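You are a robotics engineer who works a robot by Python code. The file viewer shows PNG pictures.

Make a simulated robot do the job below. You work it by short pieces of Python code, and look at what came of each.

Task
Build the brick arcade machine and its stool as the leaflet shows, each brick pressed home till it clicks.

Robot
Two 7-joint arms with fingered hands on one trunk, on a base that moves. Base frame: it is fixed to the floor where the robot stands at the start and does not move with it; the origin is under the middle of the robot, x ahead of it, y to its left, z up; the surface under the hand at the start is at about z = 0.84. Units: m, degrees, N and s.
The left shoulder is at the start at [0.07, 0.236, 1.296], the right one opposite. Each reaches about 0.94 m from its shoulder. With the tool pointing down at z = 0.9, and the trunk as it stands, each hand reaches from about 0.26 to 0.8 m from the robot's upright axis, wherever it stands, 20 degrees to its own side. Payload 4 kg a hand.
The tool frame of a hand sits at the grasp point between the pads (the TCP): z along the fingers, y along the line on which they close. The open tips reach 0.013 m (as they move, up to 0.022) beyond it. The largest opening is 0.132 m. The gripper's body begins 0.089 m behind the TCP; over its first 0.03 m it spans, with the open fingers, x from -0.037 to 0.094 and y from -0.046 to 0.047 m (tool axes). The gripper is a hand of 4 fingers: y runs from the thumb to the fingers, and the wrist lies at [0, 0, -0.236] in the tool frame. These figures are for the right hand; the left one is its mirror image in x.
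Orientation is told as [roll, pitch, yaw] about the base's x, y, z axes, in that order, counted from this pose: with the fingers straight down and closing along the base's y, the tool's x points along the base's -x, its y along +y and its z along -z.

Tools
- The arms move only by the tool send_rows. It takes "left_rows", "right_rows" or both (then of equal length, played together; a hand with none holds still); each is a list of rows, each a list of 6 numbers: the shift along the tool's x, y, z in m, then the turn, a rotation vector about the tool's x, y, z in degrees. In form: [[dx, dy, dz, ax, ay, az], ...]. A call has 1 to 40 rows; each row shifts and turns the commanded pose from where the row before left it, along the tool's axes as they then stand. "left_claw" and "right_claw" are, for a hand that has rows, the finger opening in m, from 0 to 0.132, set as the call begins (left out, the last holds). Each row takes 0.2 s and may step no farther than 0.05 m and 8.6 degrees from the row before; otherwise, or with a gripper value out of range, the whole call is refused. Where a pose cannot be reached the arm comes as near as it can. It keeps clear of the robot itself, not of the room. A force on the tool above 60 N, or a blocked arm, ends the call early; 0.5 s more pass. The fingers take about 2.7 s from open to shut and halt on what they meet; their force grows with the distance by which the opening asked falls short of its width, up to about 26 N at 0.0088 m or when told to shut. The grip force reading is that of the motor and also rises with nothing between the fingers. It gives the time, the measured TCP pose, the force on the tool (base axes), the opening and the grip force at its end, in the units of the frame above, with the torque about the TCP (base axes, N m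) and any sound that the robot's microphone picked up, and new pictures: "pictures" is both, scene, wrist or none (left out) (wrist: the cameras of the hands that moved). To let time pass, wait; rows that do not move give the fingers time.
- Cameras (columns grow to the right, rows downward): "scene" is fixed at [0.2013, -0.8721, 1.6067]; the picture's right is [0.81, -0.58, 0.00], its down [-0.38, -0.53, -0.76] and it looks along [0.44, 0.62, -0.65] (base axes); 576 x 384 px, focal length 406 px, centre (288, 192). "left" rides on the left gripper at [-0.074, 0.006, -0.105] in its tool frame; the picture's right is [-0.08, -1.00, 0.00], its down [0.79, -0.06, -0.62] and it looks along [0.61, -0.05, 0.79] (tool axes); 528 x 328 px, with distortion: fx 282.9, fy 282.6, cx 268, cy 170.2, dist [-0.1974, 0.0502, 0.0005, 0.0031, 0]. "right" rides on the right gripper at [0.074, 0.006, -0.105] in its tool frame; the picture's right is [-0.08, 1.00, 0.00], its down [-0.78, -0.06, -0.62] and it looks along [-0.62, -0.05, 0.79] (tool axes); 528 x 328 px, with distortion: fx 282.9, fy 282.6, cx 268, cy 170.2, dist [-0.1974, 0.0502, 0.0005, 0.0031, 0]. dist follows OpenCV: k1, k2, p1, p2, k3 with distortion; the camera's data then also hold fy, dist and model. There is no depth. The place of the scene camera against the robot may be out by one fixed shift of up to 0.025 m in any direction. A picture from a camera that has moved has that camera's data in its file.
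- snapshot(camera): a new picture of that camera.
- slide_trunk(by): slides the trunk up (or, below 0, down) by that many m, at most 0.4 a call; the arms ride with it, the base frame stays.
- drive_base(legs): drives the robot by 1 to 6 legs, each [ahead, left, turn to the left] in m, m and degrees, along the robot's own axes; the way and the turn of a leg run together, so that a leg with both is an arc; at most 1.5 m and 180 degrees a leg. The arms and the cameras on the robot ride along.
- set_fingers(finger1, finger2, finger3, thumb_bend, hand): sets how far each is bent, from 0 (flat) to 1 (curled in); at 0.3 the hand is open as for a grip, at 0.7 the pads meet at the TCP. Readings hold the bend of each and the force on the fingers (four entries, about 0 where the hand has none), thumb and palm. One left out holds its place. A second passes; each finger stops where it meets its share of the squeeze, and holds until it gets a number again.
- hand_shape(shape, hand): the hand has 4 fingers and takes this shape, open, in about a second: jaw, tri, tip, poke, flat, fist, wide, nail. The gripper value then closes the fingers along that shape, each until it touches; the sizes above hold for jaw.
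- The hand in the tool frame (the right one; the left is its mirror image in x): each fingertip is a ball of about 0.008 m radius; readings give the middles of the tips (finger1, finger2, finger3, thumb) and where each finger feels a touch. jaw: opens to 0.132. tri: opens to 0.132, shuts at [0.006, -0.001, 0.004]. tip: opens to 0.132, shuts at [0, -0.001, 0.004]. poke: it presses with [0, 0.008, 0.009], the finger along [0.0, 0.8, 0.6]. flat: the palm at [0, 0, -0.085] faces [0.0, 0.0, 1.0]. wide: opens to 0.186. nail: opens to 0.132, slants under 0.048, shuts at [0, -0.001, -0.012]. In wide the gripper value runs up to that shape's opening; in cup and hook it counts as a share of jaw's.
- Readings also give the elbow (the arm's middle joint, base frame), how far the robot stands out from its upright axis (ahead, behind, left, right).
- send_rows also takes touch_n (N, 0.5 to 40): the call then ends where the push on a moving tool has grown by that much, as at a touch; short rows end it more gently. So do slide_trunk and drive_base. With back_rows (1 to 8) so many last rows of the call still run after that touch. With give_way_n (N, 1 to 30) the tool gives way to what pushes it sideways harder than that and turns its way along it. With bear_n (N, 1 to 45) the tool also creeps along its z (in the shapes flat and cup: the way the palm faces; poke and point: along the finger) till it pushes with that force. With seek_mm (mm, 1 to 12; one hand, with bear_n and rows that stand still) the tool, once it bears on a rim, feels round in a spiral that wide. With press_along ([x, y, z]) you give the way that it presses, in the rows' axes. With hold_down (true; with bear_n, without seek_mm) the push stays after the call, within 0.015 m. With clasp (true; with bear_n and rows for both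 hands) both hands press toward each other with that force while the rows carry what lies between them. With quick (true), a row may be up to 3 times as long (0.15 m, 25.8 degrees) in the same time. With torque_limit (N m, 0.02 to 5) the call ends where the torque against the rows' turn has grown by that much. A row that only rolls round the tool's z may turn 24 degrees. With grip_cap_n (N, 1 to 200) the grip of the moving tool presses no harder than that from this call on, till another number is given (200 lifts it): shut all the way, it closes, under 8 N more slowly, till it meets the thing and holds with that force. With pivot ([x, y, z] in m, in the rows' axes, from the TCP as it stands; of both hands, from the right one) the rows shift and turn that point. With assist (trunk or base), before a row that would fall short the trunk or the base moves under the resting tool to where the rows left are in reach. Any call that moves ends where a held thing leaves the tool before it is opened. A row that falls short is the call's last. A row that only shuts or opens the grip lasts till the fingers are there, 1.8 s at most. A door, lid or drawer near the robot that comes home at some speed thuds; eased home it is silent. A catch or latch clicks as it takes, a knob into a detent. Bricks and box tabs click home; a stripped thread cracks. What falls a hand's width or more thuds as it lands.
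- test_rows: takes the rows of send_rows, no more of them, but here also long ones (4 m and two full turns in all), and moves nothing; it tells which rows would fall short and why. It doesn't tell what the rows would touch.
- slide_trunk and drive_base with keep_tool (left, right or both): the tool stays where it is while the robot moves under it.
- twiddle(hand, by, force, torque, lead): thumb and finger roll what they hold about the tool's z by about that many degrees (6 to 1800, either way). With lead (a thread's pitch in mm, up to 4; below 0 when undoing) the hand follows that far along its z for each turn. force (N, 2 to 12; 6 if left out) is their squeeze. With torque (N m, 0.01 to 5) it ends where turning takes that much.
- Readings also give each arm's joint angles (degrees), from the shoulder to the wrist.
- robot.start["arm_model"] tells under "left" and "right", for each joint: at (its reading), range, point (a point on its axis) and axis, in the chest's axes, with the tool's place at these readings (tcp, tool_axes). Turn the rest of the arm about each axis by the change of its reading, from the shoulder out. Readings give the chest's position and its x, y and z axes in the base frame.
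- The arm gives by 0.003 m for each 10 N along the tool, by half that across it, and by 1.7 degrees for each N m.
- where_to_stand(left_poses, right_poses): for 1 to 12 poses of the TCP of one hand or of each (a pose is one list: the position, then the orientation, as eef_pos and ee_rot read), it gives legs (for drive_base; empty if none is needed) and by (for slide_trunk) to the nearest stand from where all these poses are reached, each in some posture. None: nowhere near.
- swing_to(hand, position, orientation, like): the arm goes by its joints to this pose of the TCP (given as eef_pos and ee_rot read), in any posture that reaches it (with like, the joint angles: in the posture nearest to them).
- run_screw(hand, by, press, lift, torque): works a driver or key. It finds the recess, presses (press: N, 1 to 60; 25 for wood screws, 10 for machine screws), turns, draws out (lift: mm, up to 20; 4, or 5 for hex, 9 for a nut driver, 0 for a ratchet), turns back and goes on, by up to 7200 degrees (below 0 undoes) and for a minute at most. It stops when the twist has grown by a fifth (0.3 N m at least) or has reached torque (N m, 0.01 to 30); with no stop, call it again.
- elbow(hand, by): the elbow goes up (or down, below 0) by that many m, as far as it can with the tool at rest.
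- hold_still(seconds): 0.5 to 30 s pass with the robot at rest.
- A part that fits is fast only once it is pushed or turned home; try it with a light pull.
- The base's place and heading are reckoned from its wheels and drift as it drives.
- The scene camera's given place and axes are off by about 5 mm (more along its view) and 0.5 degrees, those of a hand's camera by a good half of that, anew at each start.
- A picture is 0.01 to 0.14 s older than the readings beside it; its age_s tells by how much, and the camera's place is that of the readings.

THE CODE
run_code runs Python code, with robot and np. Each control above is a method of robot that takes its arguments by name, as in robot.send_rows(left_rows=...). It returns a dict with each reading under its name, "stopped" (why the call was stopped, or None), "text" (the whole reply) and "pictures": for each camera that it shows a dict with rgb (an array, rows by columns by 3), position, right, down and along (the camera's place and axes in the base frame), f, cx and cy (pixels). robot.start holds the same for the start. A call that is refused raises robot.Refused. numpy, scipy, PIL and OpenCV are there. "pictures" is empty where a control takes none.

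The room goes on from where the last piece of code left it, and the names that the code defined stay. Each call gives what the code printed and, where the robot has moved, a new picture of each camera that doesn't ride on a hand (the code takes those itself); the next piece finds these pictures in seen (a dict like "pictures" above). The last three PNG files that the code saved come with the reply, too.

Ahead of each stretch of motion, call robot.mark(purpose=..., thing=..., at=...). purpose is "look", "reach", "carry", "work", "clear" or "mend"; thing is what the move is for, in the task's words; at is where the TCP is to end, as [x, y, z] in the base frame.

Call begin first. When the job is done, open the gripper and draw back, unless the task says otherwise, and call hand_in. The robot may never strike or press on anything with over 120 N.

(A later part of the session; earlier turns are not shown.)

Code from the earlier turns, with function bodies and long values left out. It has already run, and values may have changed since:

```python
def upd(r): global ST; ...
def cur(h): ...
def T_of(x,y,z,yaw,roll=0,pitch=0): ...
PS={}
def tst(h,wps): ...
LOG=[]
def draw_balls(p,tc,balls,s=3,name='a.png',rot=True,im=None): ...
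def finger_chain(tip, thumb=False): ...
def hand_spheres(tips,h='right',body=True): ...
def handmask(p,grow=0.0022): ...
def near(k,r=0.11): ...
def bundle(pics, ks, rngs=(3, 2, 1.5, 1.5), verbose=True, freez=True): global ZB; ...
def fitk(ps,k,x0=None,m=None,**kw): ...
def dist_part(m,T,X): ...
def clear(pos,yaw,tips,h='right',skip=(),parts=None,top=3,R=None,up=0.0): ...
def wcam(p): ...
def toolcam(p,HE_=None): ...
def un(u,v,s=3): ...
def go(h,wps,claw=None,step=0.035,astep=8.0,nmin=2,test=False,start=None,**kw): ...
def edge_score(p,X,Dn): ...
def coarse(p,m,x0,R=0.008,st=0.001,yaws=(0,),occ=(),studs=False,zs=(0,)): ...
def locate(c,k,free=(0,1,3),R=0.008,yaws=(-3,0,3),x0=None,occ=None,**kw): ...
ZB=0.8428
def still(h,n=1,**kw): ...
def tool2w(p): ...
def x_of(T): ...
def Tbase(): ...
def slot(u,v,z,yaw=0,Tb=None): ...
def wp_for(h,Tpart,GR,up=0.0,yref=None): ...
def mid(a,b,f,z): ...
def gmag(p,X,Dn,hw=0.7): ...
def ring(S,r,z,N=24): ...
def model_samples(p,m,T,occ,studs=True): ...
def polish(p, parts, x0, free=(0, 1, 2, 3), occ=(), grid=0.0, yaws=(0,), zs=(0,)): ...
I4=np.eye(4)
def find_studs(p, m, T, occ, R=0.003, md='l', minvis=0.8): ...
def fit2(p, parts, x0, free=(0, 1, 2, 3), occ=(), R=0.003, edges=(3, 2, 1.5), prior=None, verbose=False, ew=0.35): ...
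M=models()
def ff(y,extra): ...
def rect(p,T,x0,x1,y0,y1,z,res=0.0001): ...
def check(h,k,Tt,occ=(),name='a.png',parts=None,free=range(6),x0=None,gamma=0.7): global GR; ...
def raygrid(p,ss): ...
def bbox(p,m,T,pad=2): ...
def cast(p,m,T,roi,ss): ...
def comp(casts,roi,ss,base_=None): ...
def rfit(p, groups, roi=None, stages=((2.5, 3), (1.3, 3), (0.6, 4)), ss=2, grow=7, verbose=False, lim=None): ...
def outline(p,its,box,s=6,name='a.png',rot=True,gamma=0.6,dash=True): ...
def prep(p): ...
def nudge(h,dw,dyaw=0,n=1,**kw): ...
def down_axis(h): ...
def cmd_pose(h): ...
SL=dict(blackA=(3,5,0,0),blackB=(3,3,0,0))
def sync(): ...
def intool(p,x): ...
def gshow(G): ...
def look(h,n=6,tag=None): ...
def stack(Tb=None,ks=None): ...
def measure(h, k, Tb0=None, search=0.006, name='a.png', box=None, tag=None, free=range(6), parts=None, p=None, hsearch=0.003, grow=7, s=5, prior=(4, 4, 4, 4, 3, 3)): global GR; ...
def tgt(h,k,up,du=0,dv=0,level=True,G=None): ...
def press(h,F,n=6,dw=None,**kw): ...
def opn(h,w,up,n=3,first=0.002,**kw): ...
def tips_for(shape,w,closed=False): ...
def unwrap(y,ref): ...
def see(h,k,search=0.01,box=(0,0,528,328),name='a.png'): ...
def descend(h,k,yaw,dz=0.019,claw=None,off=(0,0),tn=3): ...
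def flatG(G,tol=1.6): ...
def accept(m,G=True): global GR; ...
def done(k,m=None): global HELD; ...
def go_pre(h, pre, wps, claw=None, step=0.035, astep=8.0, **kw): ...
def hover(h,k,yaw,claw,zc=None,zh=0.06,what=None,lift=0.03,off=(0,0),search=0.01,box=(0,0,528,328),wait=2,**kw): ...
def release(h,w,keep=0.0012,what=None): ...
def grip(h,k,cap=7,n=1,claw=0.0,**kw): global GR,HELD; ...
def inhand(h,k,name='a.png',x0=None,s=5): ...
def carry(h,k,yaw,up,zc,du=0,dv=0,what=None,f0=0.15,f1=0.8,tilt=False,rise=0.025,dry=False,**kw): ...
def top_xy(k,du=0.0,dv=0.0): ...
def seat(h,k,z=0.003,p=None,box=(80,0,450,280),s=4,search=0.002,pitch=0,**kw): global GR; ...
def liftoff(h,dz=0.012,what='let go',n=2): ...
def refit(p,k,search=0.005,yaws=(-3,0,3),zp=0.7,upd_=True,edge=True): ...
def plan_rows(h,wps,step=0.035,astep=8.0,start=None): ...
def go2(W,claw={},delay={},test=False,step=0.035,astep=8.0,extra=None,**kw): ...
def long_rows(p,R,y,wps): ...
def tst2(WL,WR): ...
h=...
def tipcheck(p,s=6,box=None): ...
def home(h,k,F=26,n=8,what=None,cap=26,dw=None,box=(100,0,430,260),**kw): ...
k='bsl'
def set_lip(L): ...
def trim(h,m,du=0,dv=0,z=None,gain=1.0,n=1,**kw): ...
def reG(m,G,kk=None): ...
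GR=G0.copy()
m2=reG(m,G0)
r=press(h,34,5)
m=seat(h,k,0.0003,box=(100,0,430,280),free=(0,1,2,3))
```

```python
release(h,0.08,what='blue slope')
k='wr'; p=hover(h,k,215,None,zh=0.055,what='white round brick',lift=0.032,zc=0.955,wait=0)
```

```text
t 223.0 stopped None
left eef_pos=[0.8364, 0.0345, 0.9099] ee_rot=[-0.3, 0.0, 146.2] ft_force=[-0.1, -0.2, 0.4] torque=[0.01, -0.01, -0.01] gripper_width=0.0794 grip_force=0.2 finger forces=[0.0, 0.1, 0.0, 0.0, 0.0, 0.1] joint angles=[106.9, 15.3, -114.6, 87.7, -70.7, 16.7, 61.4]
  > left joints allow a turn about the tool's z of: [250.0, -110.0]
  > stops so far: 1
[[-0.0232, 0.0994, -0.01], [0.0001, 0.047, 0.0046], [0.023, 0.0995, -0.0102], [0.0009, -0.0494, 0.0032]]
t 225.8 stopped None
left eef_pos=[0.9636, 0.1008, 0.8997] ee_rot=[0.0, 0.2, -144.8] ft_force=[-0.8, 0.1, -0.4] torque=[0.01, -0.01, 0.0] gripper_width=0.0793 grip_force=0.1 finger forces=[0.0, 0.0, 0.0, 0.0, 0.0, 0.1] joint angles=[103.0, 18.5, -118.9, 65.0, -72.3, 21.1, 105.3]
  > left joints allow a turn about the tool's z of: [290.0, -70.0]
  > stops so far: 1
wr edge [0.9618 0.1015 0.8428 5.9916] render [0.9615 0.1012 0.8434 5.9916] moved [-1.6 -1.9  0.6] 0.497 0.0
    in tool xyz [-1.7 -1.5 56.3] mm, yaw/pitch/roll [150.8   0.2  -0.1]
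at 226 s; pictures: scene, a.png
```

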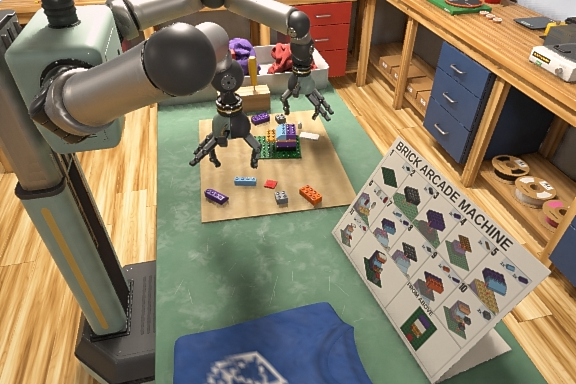

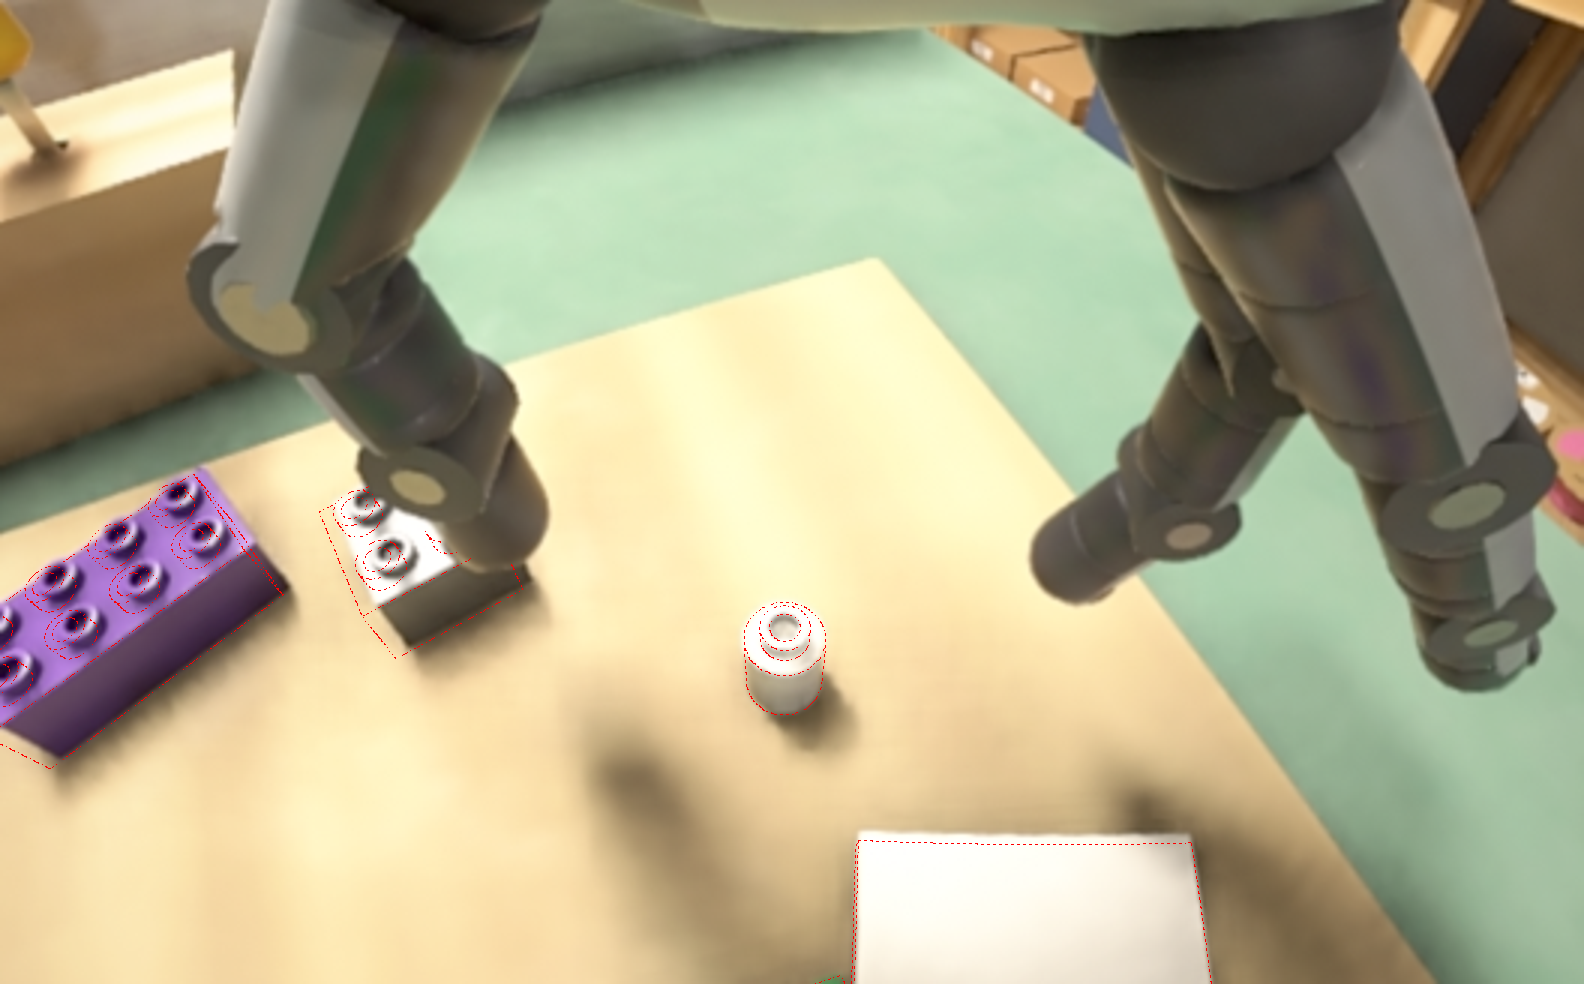

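```python
r,p,G=descend(h,k,215,dz=0.0195,claw=0.03,off=(0,0.001)); print(r[h+'_fingertips'])
x=refit(p,k,0.002,zp=5,upd_=False); refit(p,'whitet',0.004,zp=5,upd_=False)
```

```text
t 227.8 stopped None
left eef_pos=[0.9625, 0.1028, 0.8615] ee_rot=[-0.1, -0.1, -145.3] ft_force=[0.8, 0.6, -0.4] torque=[-0.01, -0.02, -0.02] gripper_width=0.0311 grip_force=0.1 finger forces=[0.1, 0.0, 0.0, 0.0, 0.1, 0.0] joint angles=[99.0, 18.2, -119.1, 63.5, -69.6, 19.2, 104.7]
  > left joints allow a turn about the tool's z of: [290.0, -70.0]
  > stops so far: 1
wr edge [0.9618 0.1033 0.8434 6.4374] render [0.9617 0.1031 0.8436 6.4374] moved [0.2 2.  0.2] 0.484 0.04
    in tool xyz [-0.4 -0.7 17.9] mm, yaw/pitch/roll [151.7  -0.1  -0. ]
[[-0.0232, 0.1022, -0.011], [-0.0001, 0.0216, 0.0046], [0.0229, 0.1011, -0.0122], [0.0007, -0.0257, 0.0036]]
wr edge [0.9617 0.1033 0.8436 6.5433] render [0.9614 0.1029 0.8441 6.5433] moved [-0.3 -0.2  0.5] 0.486 0.07 | in tool xyz [-0.8 -0.7 17.4] mm, yaw/pitch/roll [151.8  -0.1  -0. ]
whitet edge [  0.9504   0.0357   0.8439 -54.1593] render [  0.9497   0.0361   0.8447 -54.009 ] moved [1.  2.9 0.8] 0.348 0.03 | in tool xyz [-48.5  47.6  16.8] mm, yaw/pitch/roll [91.3 -0.1  0.1]
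at 228 s; pictures: scene, b.png
```

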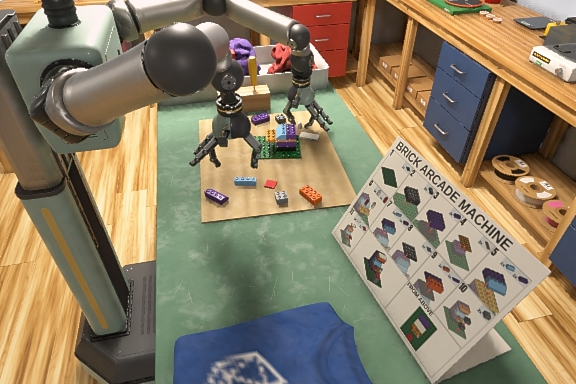

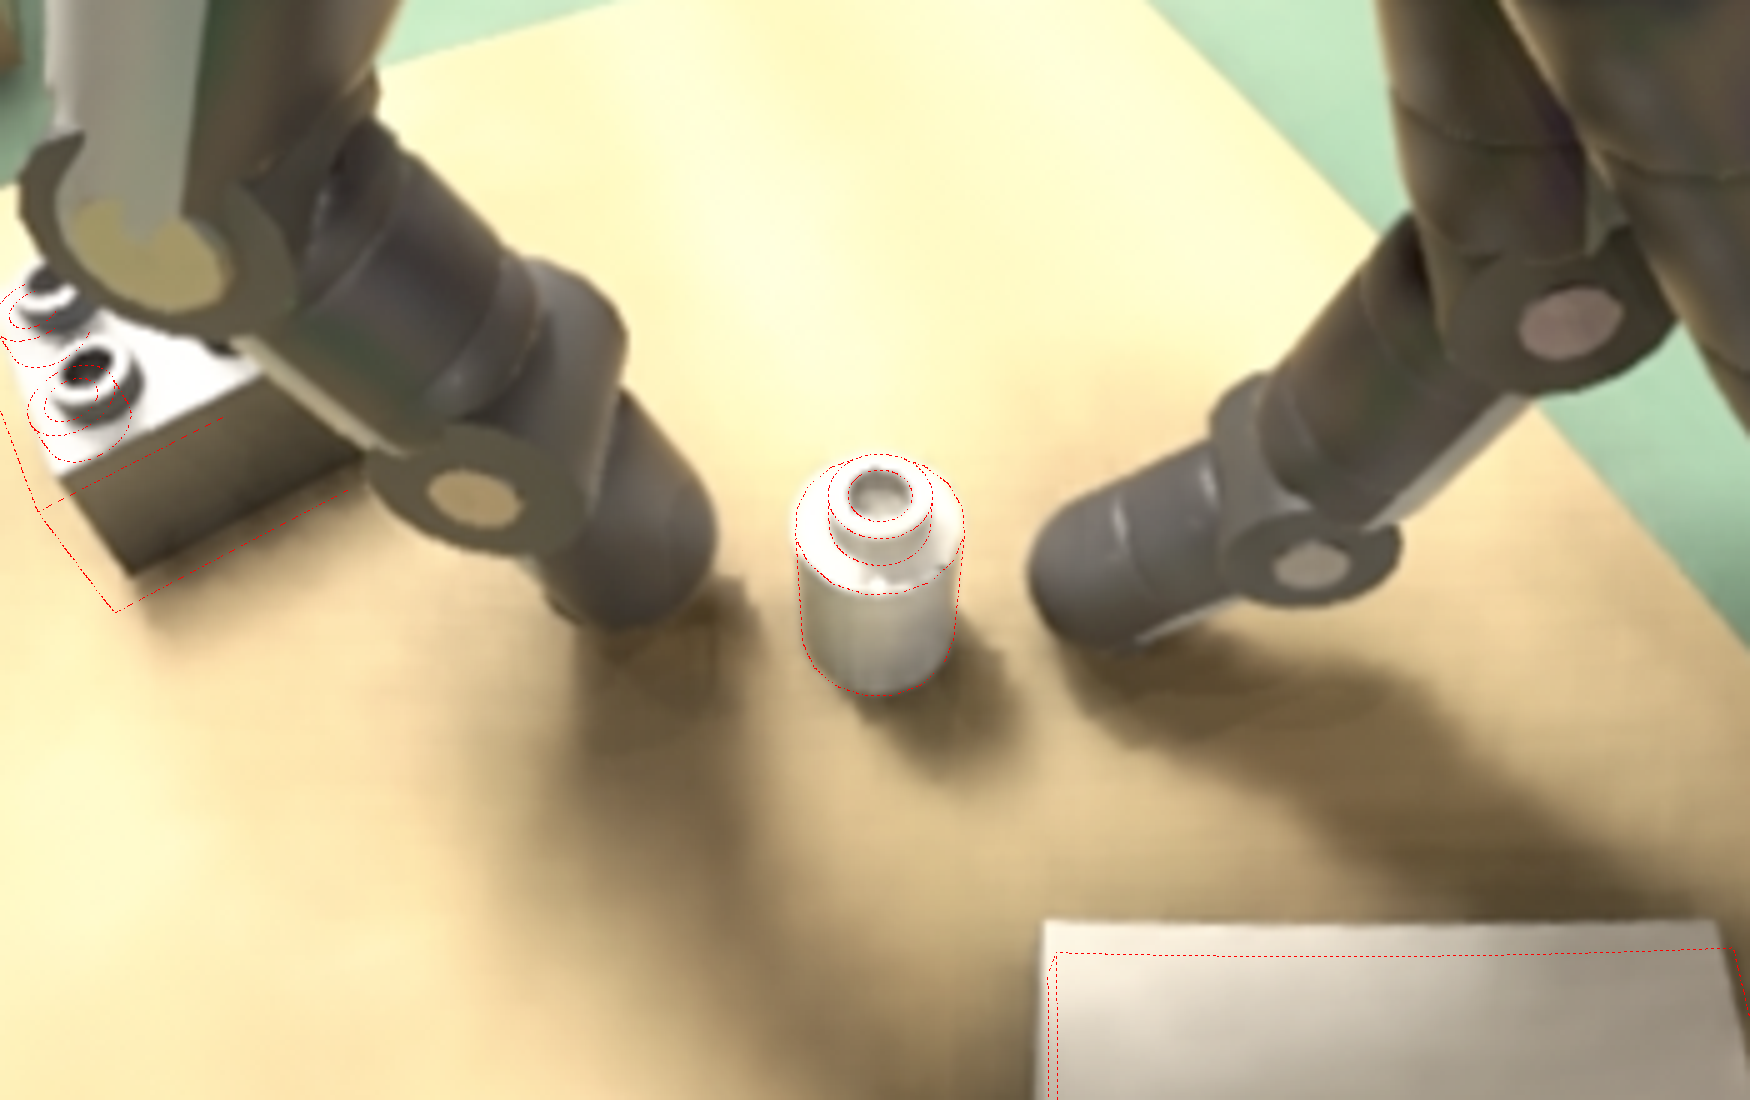

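```python
r=upd(robot.send_rows(left_rows=[[-0.0008,0.0005,-0.0018,0,0,0]]))
p0=look(h,tag='before grip wr'); x=refit(p0,k,0.002,zp=5); xt=refit(p0,'whitet',0.004,zp=5,upd_=False)
r=grip(h,k,cap=4)
```

```text
wr edge [0.9622 0.1022 0.8436 4.8558] render [0.9624 0.1022 0.8432 4.8558] moved [ 0.7 -0.9 -0.4] 0.462 0.13 | in tool xyz [ 0.8 -1.9 19.4] mm, yaw/pitch/roll [150.2  -0.1   0. ]
whitet edge [  0.9509   0.0348   0.8439 -54.0211] render [  0.9509   0.0349   0.8437 -53.927 ] moved [ 2.2  1.7 -0.2] 0.374 0.02 | in tool xyz [-47.   47.   19.1] mm, yaw/pitch/roll [91.4 -0.   0.1]
t 230.2 stopped None
left eef_pos=[0.963, 0.1003, 0.8627] ee_rot=[0.1, -0.2, -145.1] ft_force=[0.0, 1.3, 0.9] torque=[0.02, 0.01, 0.0] gripper_width=0.012 grip_force=4.7 finger forces=[0.1, 3.7, 0.1, 0.1, 3.6, 0.0] joint angles=[99.1, 18.0, -119.0, 63.4, -69.8, 19.3, 104.8]
  > left joints allow a turn about the tool's z of: [290.0, -70.0]
  > stops so far: 1
[[-0.0232, 0.09, -0.0027], [0.0003, 0.0144, 0.0048], [0.0236, 0.0933, -0.0046], [0.0, -0.0152, 0.0032]] [None, [-0.001, 0.0085, 0.0053], None, [-0.0009, -0.0082, 0.0041]]
gripped in tool xyz [ 1.2 -0.5 20.1] mm, yaw/pitch/roll [103.9   0.    0.2] 0.48
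at 230 s; pictures: scene, b.png
```

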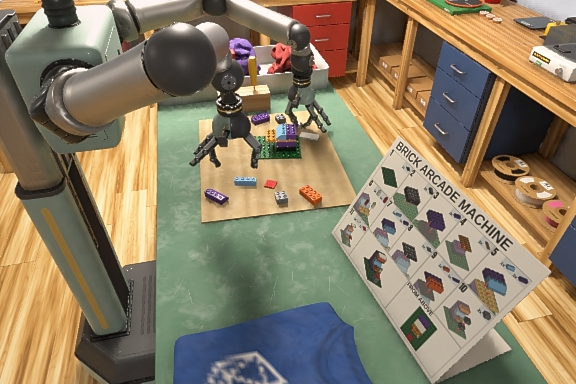

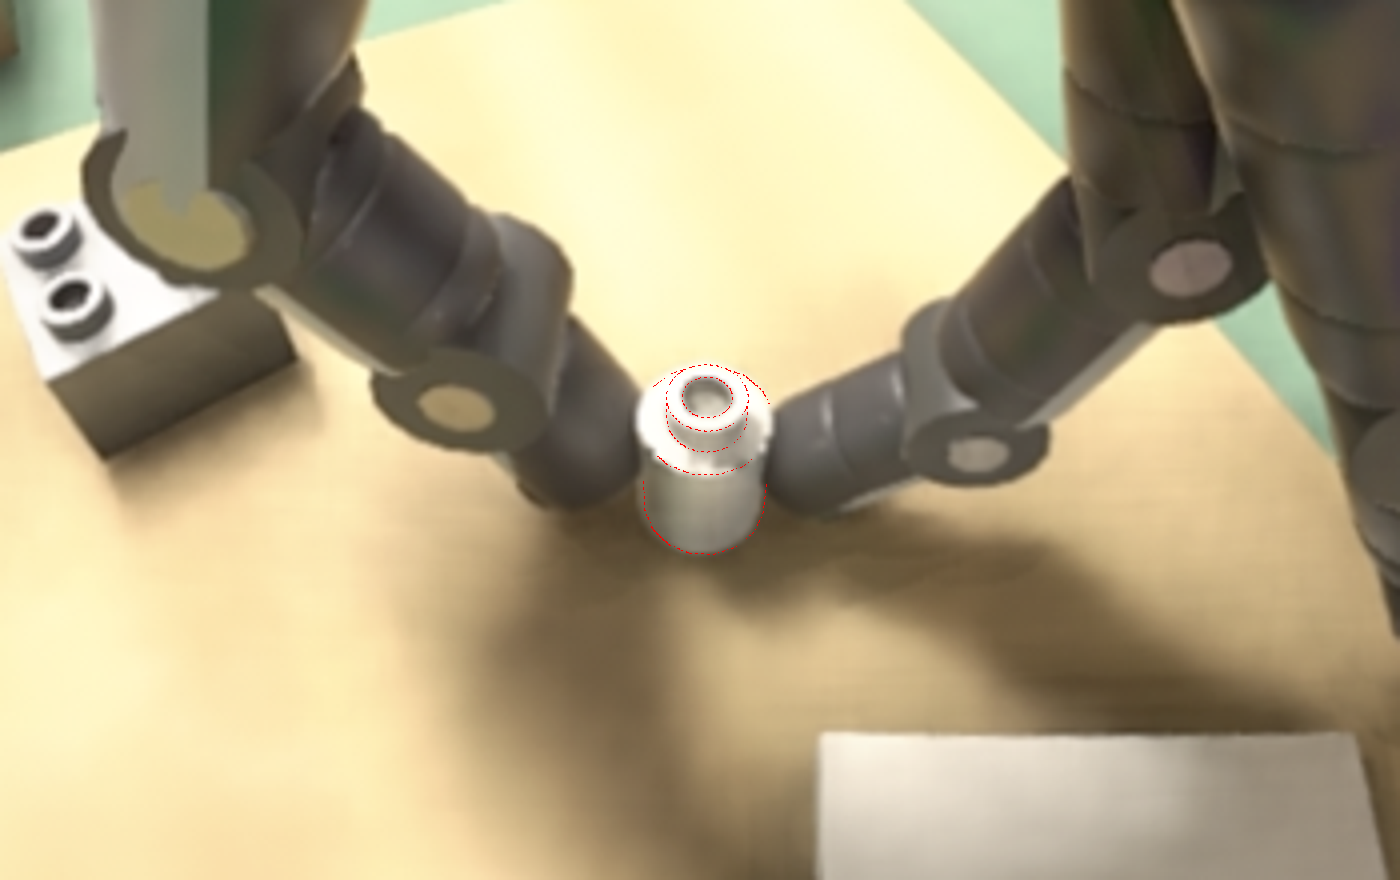

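```python
pg=LOG[-1]; xt2=refit(pg,'whitet',0.003,zp=5,upd_=False)
zt_=intool(pg,xt2)[2,3]; z_before=intool(p0,xt)[2,3]; print(zt_,z_before)
def fit_round(p,k,x0,zp=0.05,free=(0,1,2),tp=6):
    X,info=rfit(wcam(p),[dict(x=np.array(x0,float),free=free,parts=[(M['r11'],I4)],prior=[10,10,zp,6,tp,tp])],stages=((1.5,3),(0.7,4)),grow=3); G=intool(p,X[0]); print(gshow(G),info); return X[0],G
x0=x_of(tool2w(pg)@GR); x0[2]=xt2[2]-0.0002
x,G=fit_round(pg,k,x0); GR=G.copy(); G0=G.copy()
r=carry(h,k,187,0.012,0.962,what='white round brick',rise=0.04,f0=0.12,f1=0.85)
if not r['stopped']:
    m=measure(h,k,box=(100,0,430,300),s=4,free=(0,1,2,4,5),prior=(2,2,0.7,4,3,3),hsearch=0,grow=4); m2=reG(m,G0)
```

```text
whitet edge [  0.9511   0.0348   0.8439 -53.8595] render [  0.9507   0.035    0.8444 -53.779 ] moved [2.  1.8 0.5] 0.379 0.03 | in tool xyz [-47.4  46.5  18.6] mm, yaw/pitch/roll [91.3  0.1  0.2]
0.01856492315007885 0.01905800228984522
in tool xyz [ 0.  -0.4 18.5] mm, yaw/pitch/roll [103.9   0.    0.2] {'rel': 0.482, 'sd': array([0.05, 0.05, 0.05]), 'last': np.float64(0.01)}
to [  0.7871   0.0408   0.9258 186.9999   0.       0.    ]
t 232.8 stopped None
left eef_pos=[0.7855, 0.0428, 0.9259] ee_rot=[0.0, -0.3, -173.2] ft_force=[-0.1, 0.2, -0.4] torque=[-0.02, -0.01, 0.01] gripper_width=0.0119 grip_force=4.4 finger forces=[0.1, 3.6, 0.1, 0.1, 3.6, 0.0] joint angles=[110.9, 17.0, -114.0, 99.5, -69.2, 16.9, 111.6]
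  > left joints allow a turn about the tool's z of: [300.0, -60.0]
  > stops so far: 1
[[-0.0226, 0.0894, -0.0007], [0.0003, 0.0144, 0.0048], [0.0235, 0.0883, -0.0009], [0.0, -0.0152, 0.0032]]
base [  0.8205   0.0478   0.8431 -33.9543   0.       0.    ] moved [ 0.2  0.1 -0.9] -0.02 0.573 0.11
held in tool xyz [ 0.2 -0.8 18.6] mm, yaw/pitch/roll [103.9   1.3   0.9]  vs slot (u back+, v left+, z) mm [-2.8  1.  13. ] yaw/roll/pitch [-35.3   0.6   1.3]
with in tool xyz [ 0.  -0.4 18.5] mm, yaw/pitch/roll [103.9   0.    0.2] -> [-2.6  0.6 13.1] [-35.3  -0.1   0.1]
at 233 s; pictures: scene, a.png
```

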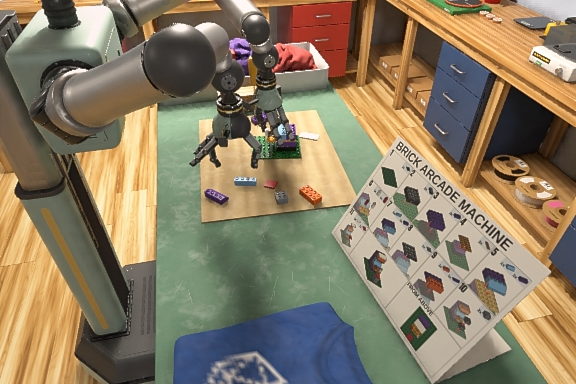

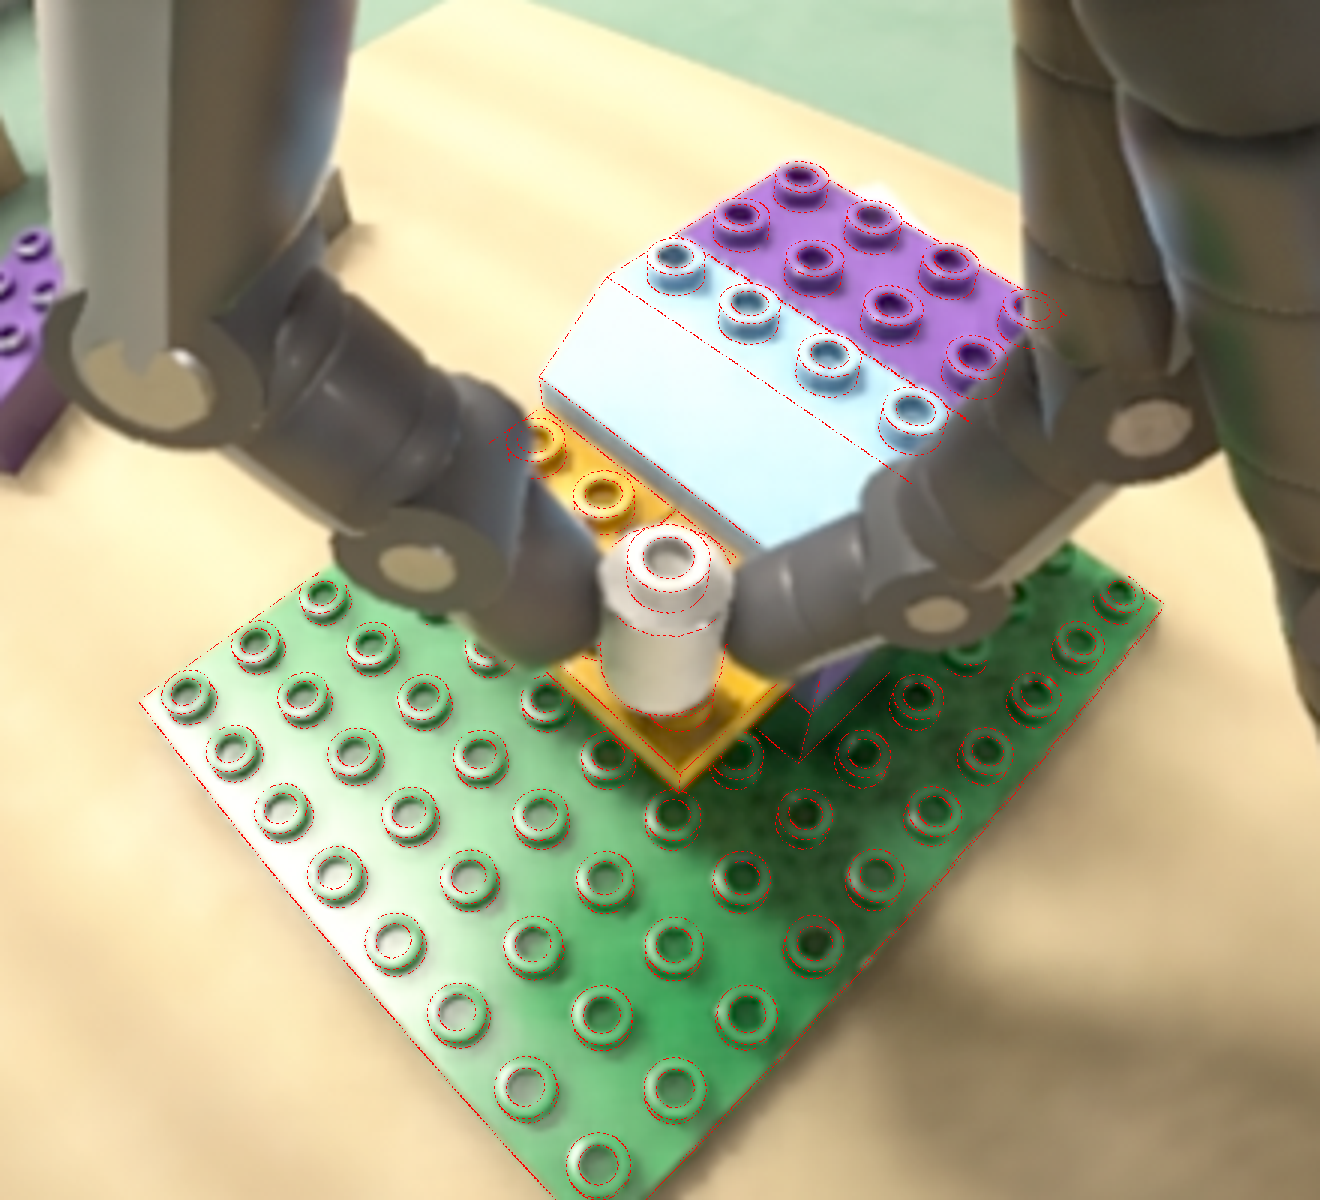

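```python
m['d'][:2]=(m['d'][:2]+m2['d'][:2])/2; accept(m,G=False); G1=m['G']; r=trim(h,m,z=0.0063,n=2)
m=measure(h,k,search=0,box=(100,0,430,300),s=4,free=(0,1,2,4,5),prior=(2,2,0.7,4,3,3),hsearch=0,grow=4); m2=reG(m,G0)
```

```text
t 233.4 stopped None
left eef_pos=[0.7869, 0.0406, 0.9191] ee_rot=[0.0, -0.3, -173.2] ft_force=[-0.5, -0.9, -0.6] torque=[-0.01, 0.0, -0.03] gripper_width=0.0119 grip_force=3.8 finger forces=[0.0, 3.5, 0.1, 0.1, 3.6, 0.0] joint angles=[110.0, 16.5, -114.3, 98.6, -68.9, 16.4, 111.3]
  > left joints allow a turn about the tool's z of: [300.0, -60.0]
  > stops so far: 1
base [  0.8207   0.0487   0.8431 -33.9903   0.       0.    ] moved [0.1 0.9 0. ] -0.04 0.553 0.03
held in tool xyz [ 0.  -1.2 18.4] mm, yaw/pitch/roll [103.9   2.1   1. ]  vs slot (u back+, v left+, z) mm [-0.3 -0.7  6.4] yaw/roll/pitch [-35.3   0.7   2.2]
with in tool xyz [ 0.  -0.4 18.5] mm, yaw/pitch/roll [103.9   0.    0.2] -> [ 0.2 -1.3  6.2] [-35.3  -0.1   0.1]
at 233 s; pictures: scene, a.png
```

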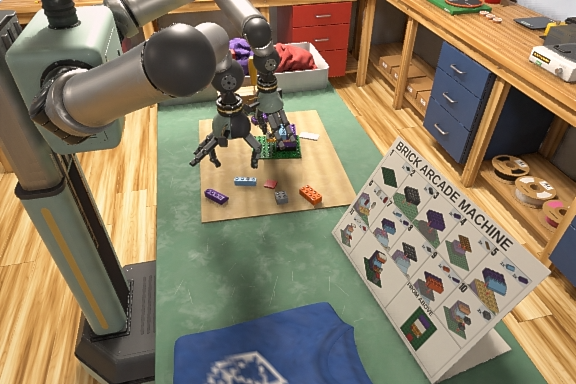

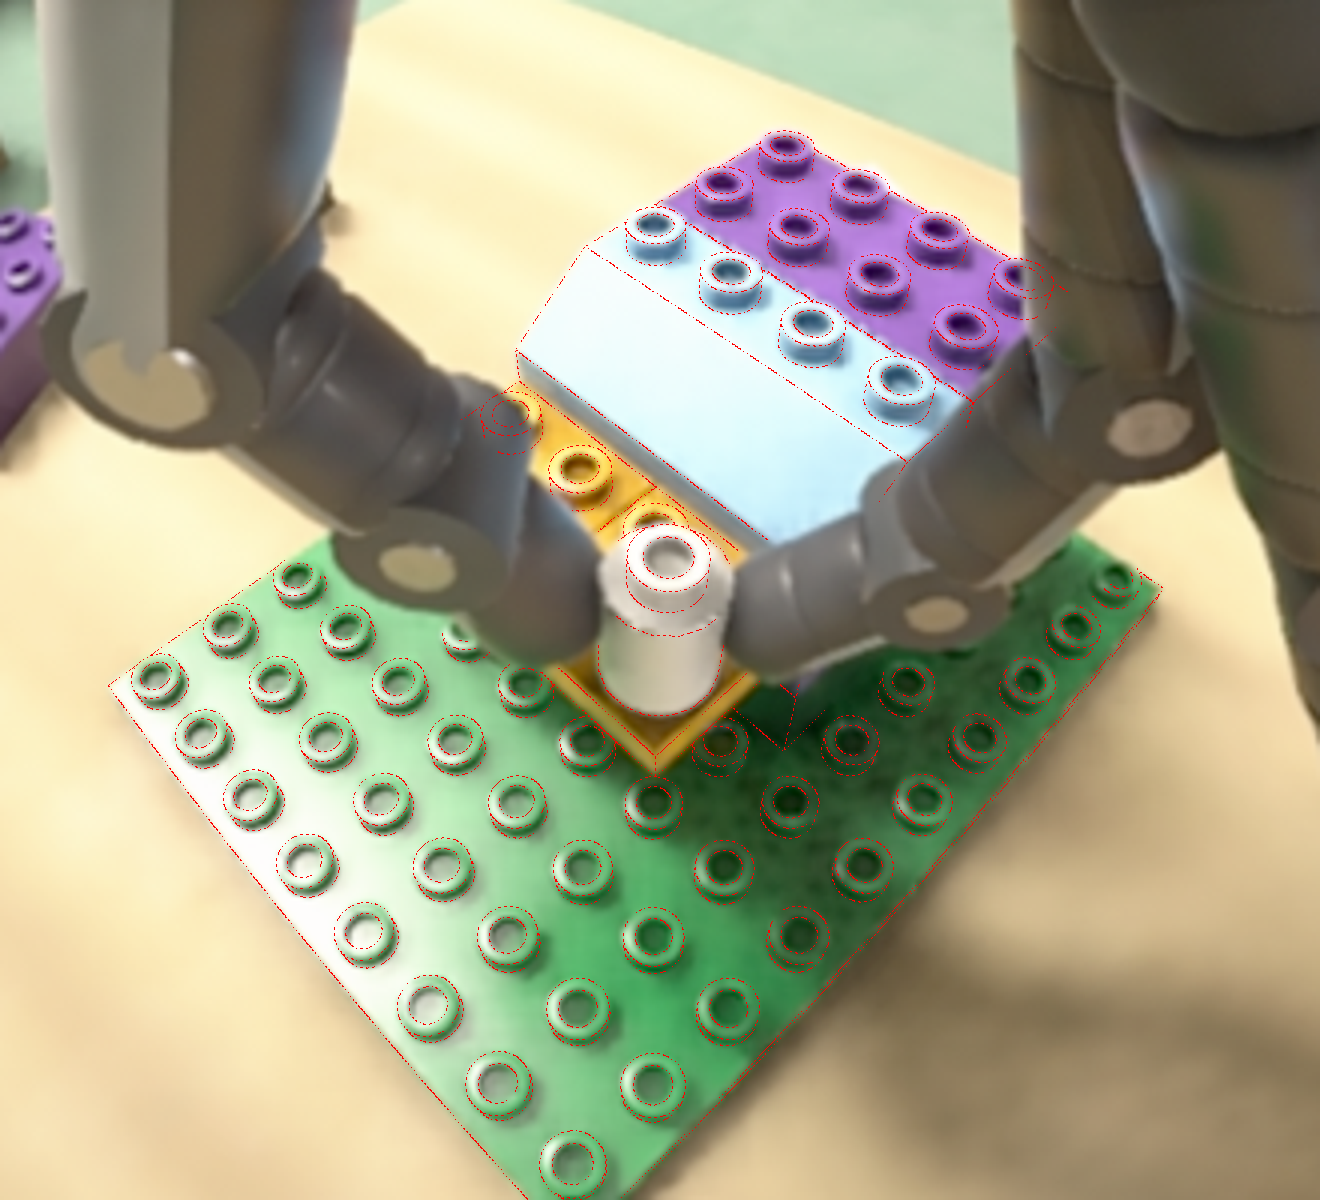

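```python
accept(m,G=False); GR=m['G'].copy(); r=trim(h,m,du=-0.0002,dv=-0.0002,z=0.0053,n=2)
m=measure(h,k,search=0,box=(100,0,430,300),s=4,free=(0,1,2,4,5),prior=(2,2,0.3,4,3,3),hsearch=0,grow=4); m2=reG(m,G0)
```

```text
t 233.9 stopped None
left eef_pos=[0.7885, 0.0404, 0.9198] ee_rot=[0.0, -0.3, -173.2] ft_force=[-0.4, 0.3, 0.2] torque=[0.0, 0.0, 0.02] gripper_width=0.0119 grip_force=3.9 finger forces=[0.0, 3.6, 0.0, 0.1, 3.6, 0.0] joint angles=[110.0, 16.5, -114.3, 98.6, -68.8, 16.3, 111.2]
  > left joints allow a turn about the tool's z of: [300.0, -60.0]
  > stops so far: 1
base [  0.822    0.0481   0.8445 -34.0156   0.       0.    ] moved [ 1.3 -0.6  1.3] -0.03 0.556 0.04
held in tool xyz [-0.  -1.2 18.3] mm, yaw/pitch/roll [103.9   2.1   1. ]  vs slot (u back+, v left+, z) mm [-0.3 -0.3  5.8] yaw/roll/pitch [-35.3   0.7   2.2]
with in tool xyz [ 0.  -0.4 18.5] mm, yaw/pitch/roll [103.9   0.    0.2] -> [ 0.2 -0.8  5.6] [-35.3  -0.1   0.1]
at 234 s; pictures: scene, a.png
```

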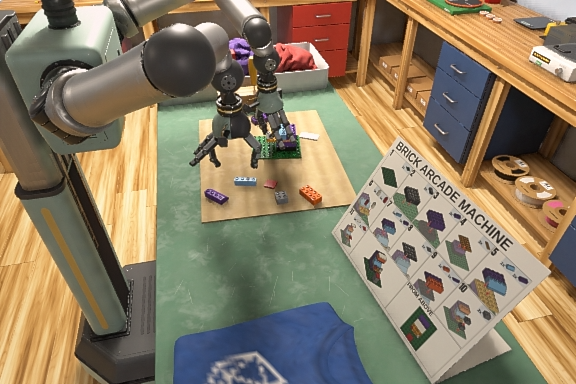

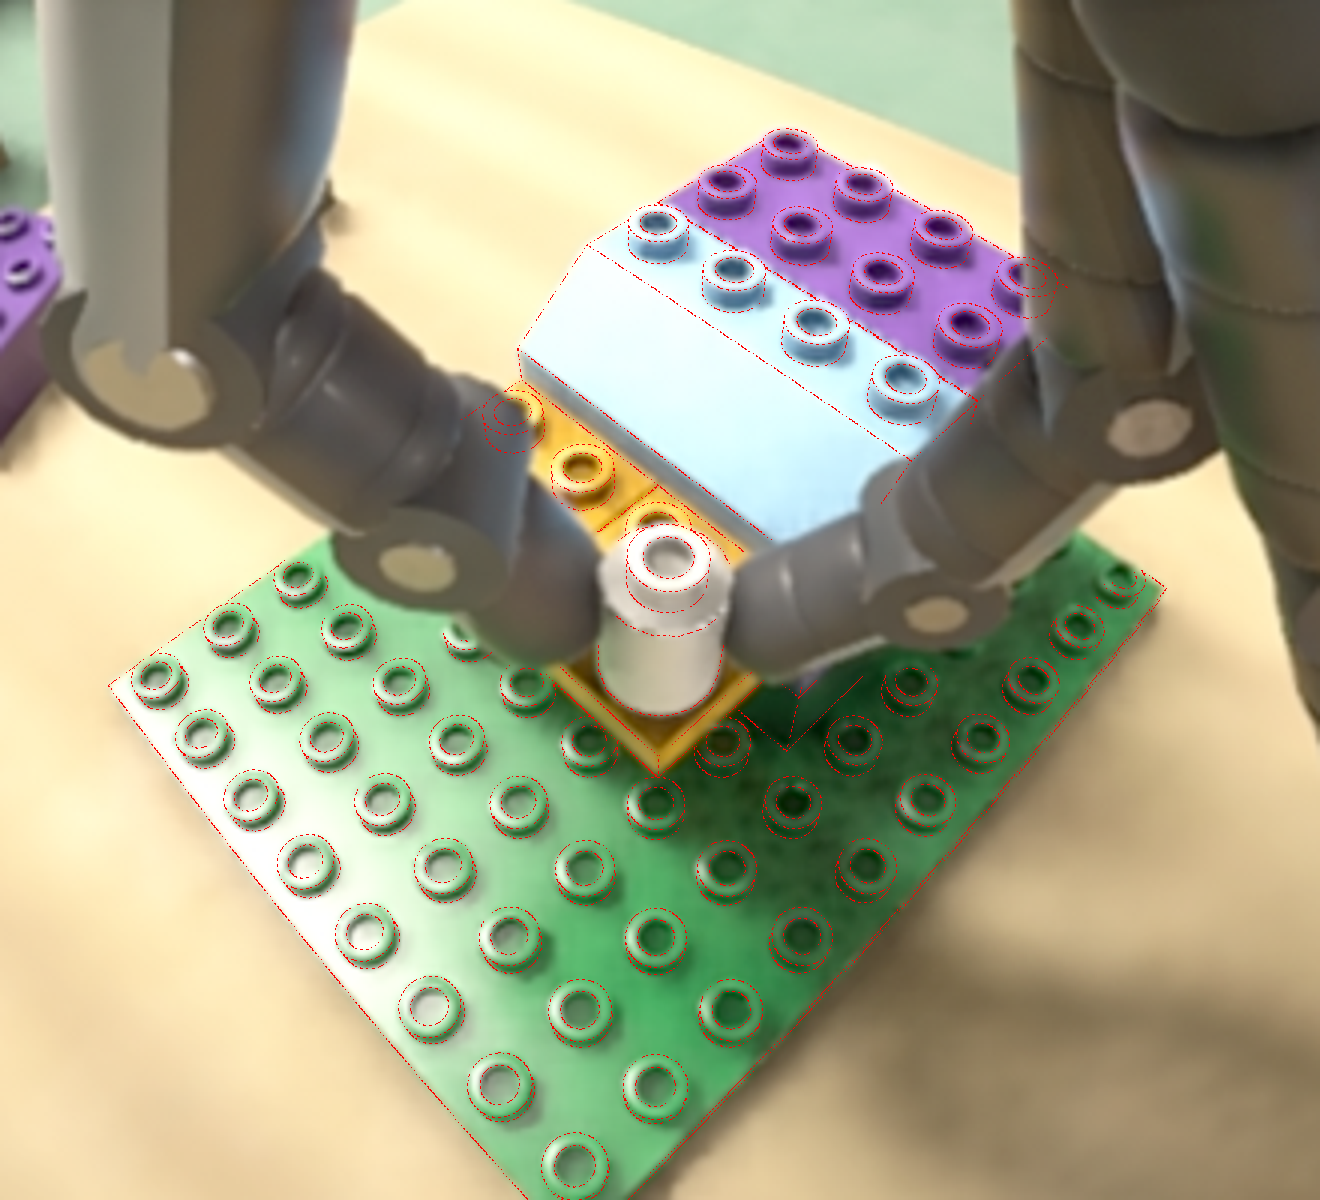

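```python
accept(m,G=False); c_=cur(h)[0]; robot.mark(purpose='work',thing='white round brick',at=[float(c_[0]),float(c_[1]),float(c_[2]-0.006)])
r=press(h,6,8,grip_cap_n=8); print(r.get(h+'_touch'))
m=seat(h,k,0.0005,box=(100,0,430,300),free=(0,1,2,4,5),prior=(1,1,3,4,3,3),grow=4)
```

```text
t 235.7 stopped None
left eef_pos=[0.7879, 0.0402, 0.9122] ee_rot=[0.0, -0.3, -173.1] ft_force=[0.7, 1.0, 4.1] torque=[-0.02, 0.02, -0.03] gripper_width=0.012 grip_force=7.5 finger forces=[0.1, 7.6, 0.0, 0.1, 8.8, 0.1] joint angles=[109.2, 16.4, -114.5, 98.3, -68.5, 15.6, 111.1]
  > left joints allow a turn about the tool's z of: [300.0, -60.0]
  > heard: click
  > stops so far: 1
mean [0.43, 0.91, 3.09] [[-0.0227, 0.0834, 0.0028], [0.0003, 0.0128, 0.005], [0.0232, 0.0839, 0.0012], [0.0, -0.0152, 0.0032]]
[None, [-0.0006, 0.0079, 0.0053], None, [-0.0015, -0.0081, 0.0026]]
base [  0.821    0.0479   0.843  -33.8748   0.       0.    ] moved [-1.  -0.2 -1.5] 0.14 0.558 0.1
held in tool xyz [-0.2 -1.1 16.8] mm, yaw/pitch/roll [139.1  -0.2   1.8]  vs slot (u back+, v left+, z) mm [-0.1 -0.2  1.2] yaw/roll/pitch [-0.1  1.6 -0. ]
at 236 s; pictures: scene, a.png
```

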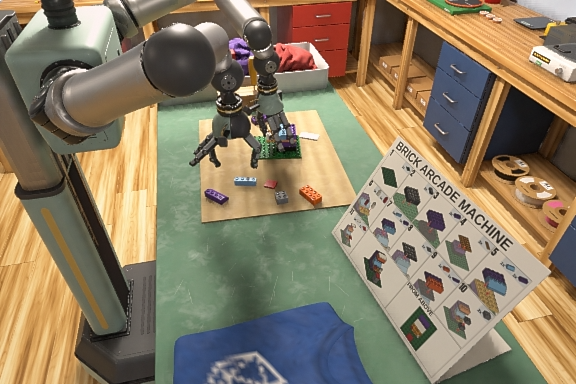

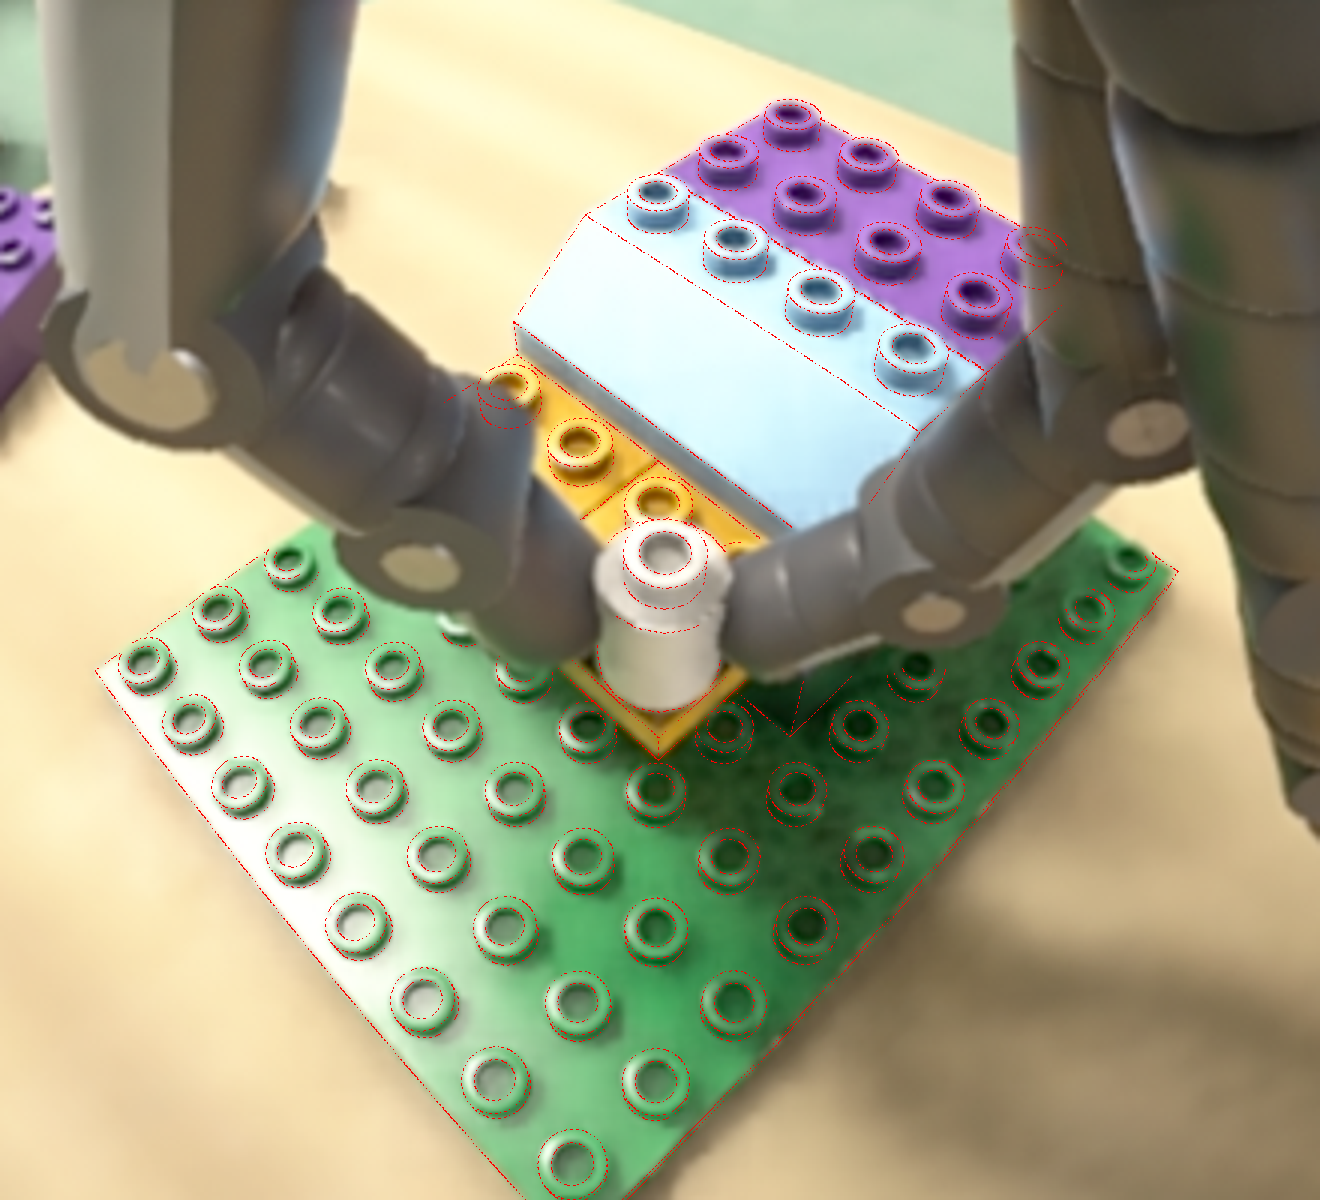

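```python
r=press(h,8,4,grip_cap_n=12); print(r.get(h+'_touch'))
m=seat(h,k,0.0005,box=(100,0,430,300),free=(0,1,2,4,5),prior=(1,1,3,4,3,3),grow=4,search=0)
outline(m['c'],[(a,T_of(*m['xb'])@b) for a,b in stack()]+[(M['r11'],slot(*SL[k],Tb=T_of(*m['xb'])))],(225,95,305,185),12,'b.png',gamma=1.0)
```

```text
t 236.7 stopped None
left eef_pos=[0.7876, 0.0411, 0.9121] ee_rot=[0.1, -0.2, -173.1] ft_force=[0.0, 1.8, 8.9] torque=[-0.03, 0.01, -0.03] gripper_width=0.0119 grip_force=12.2 finger forces=[0.0, 11.7, 0.1, 0.0, 13.5, 0.1] joint angles=[109.1, 16.4, -114.6, 98.2, -68.4, 15.5, 111.0]
  > left joints allow a turn about the tool's z of: [300.0, -60.0]
  > stops so far: 1
mean [-0.14, 1.32, 6.48] [[-0.0227, 0.0834, 0.0028], [0.0003, 0.0128, 0.005], [0.023, 0.0795, 0.0033], [0.0, -0.0152, 0.0032]]
[None, [0.0002, 0.0079, 0.0044], None, [-0.0007, -0.0071, 0.0035]]
base [  0.8206   0.0488   0.8437 -33.8372   0.       0.    ] moved [-1.4  0.7 -0.8] 0.18 0.561 0.09
held in tool xyz [-0.2 -1.1 16.7] mm, yaw/pitch/roll [139.1  -0.2   0.6]  vs slot (u back+, v left+, z) mm [-0.  -0.1  0.5] yaw/roll/pitch [-0.2  0.4 -0.1]
at 237 s; pictures: scene, a.png, b.png
```

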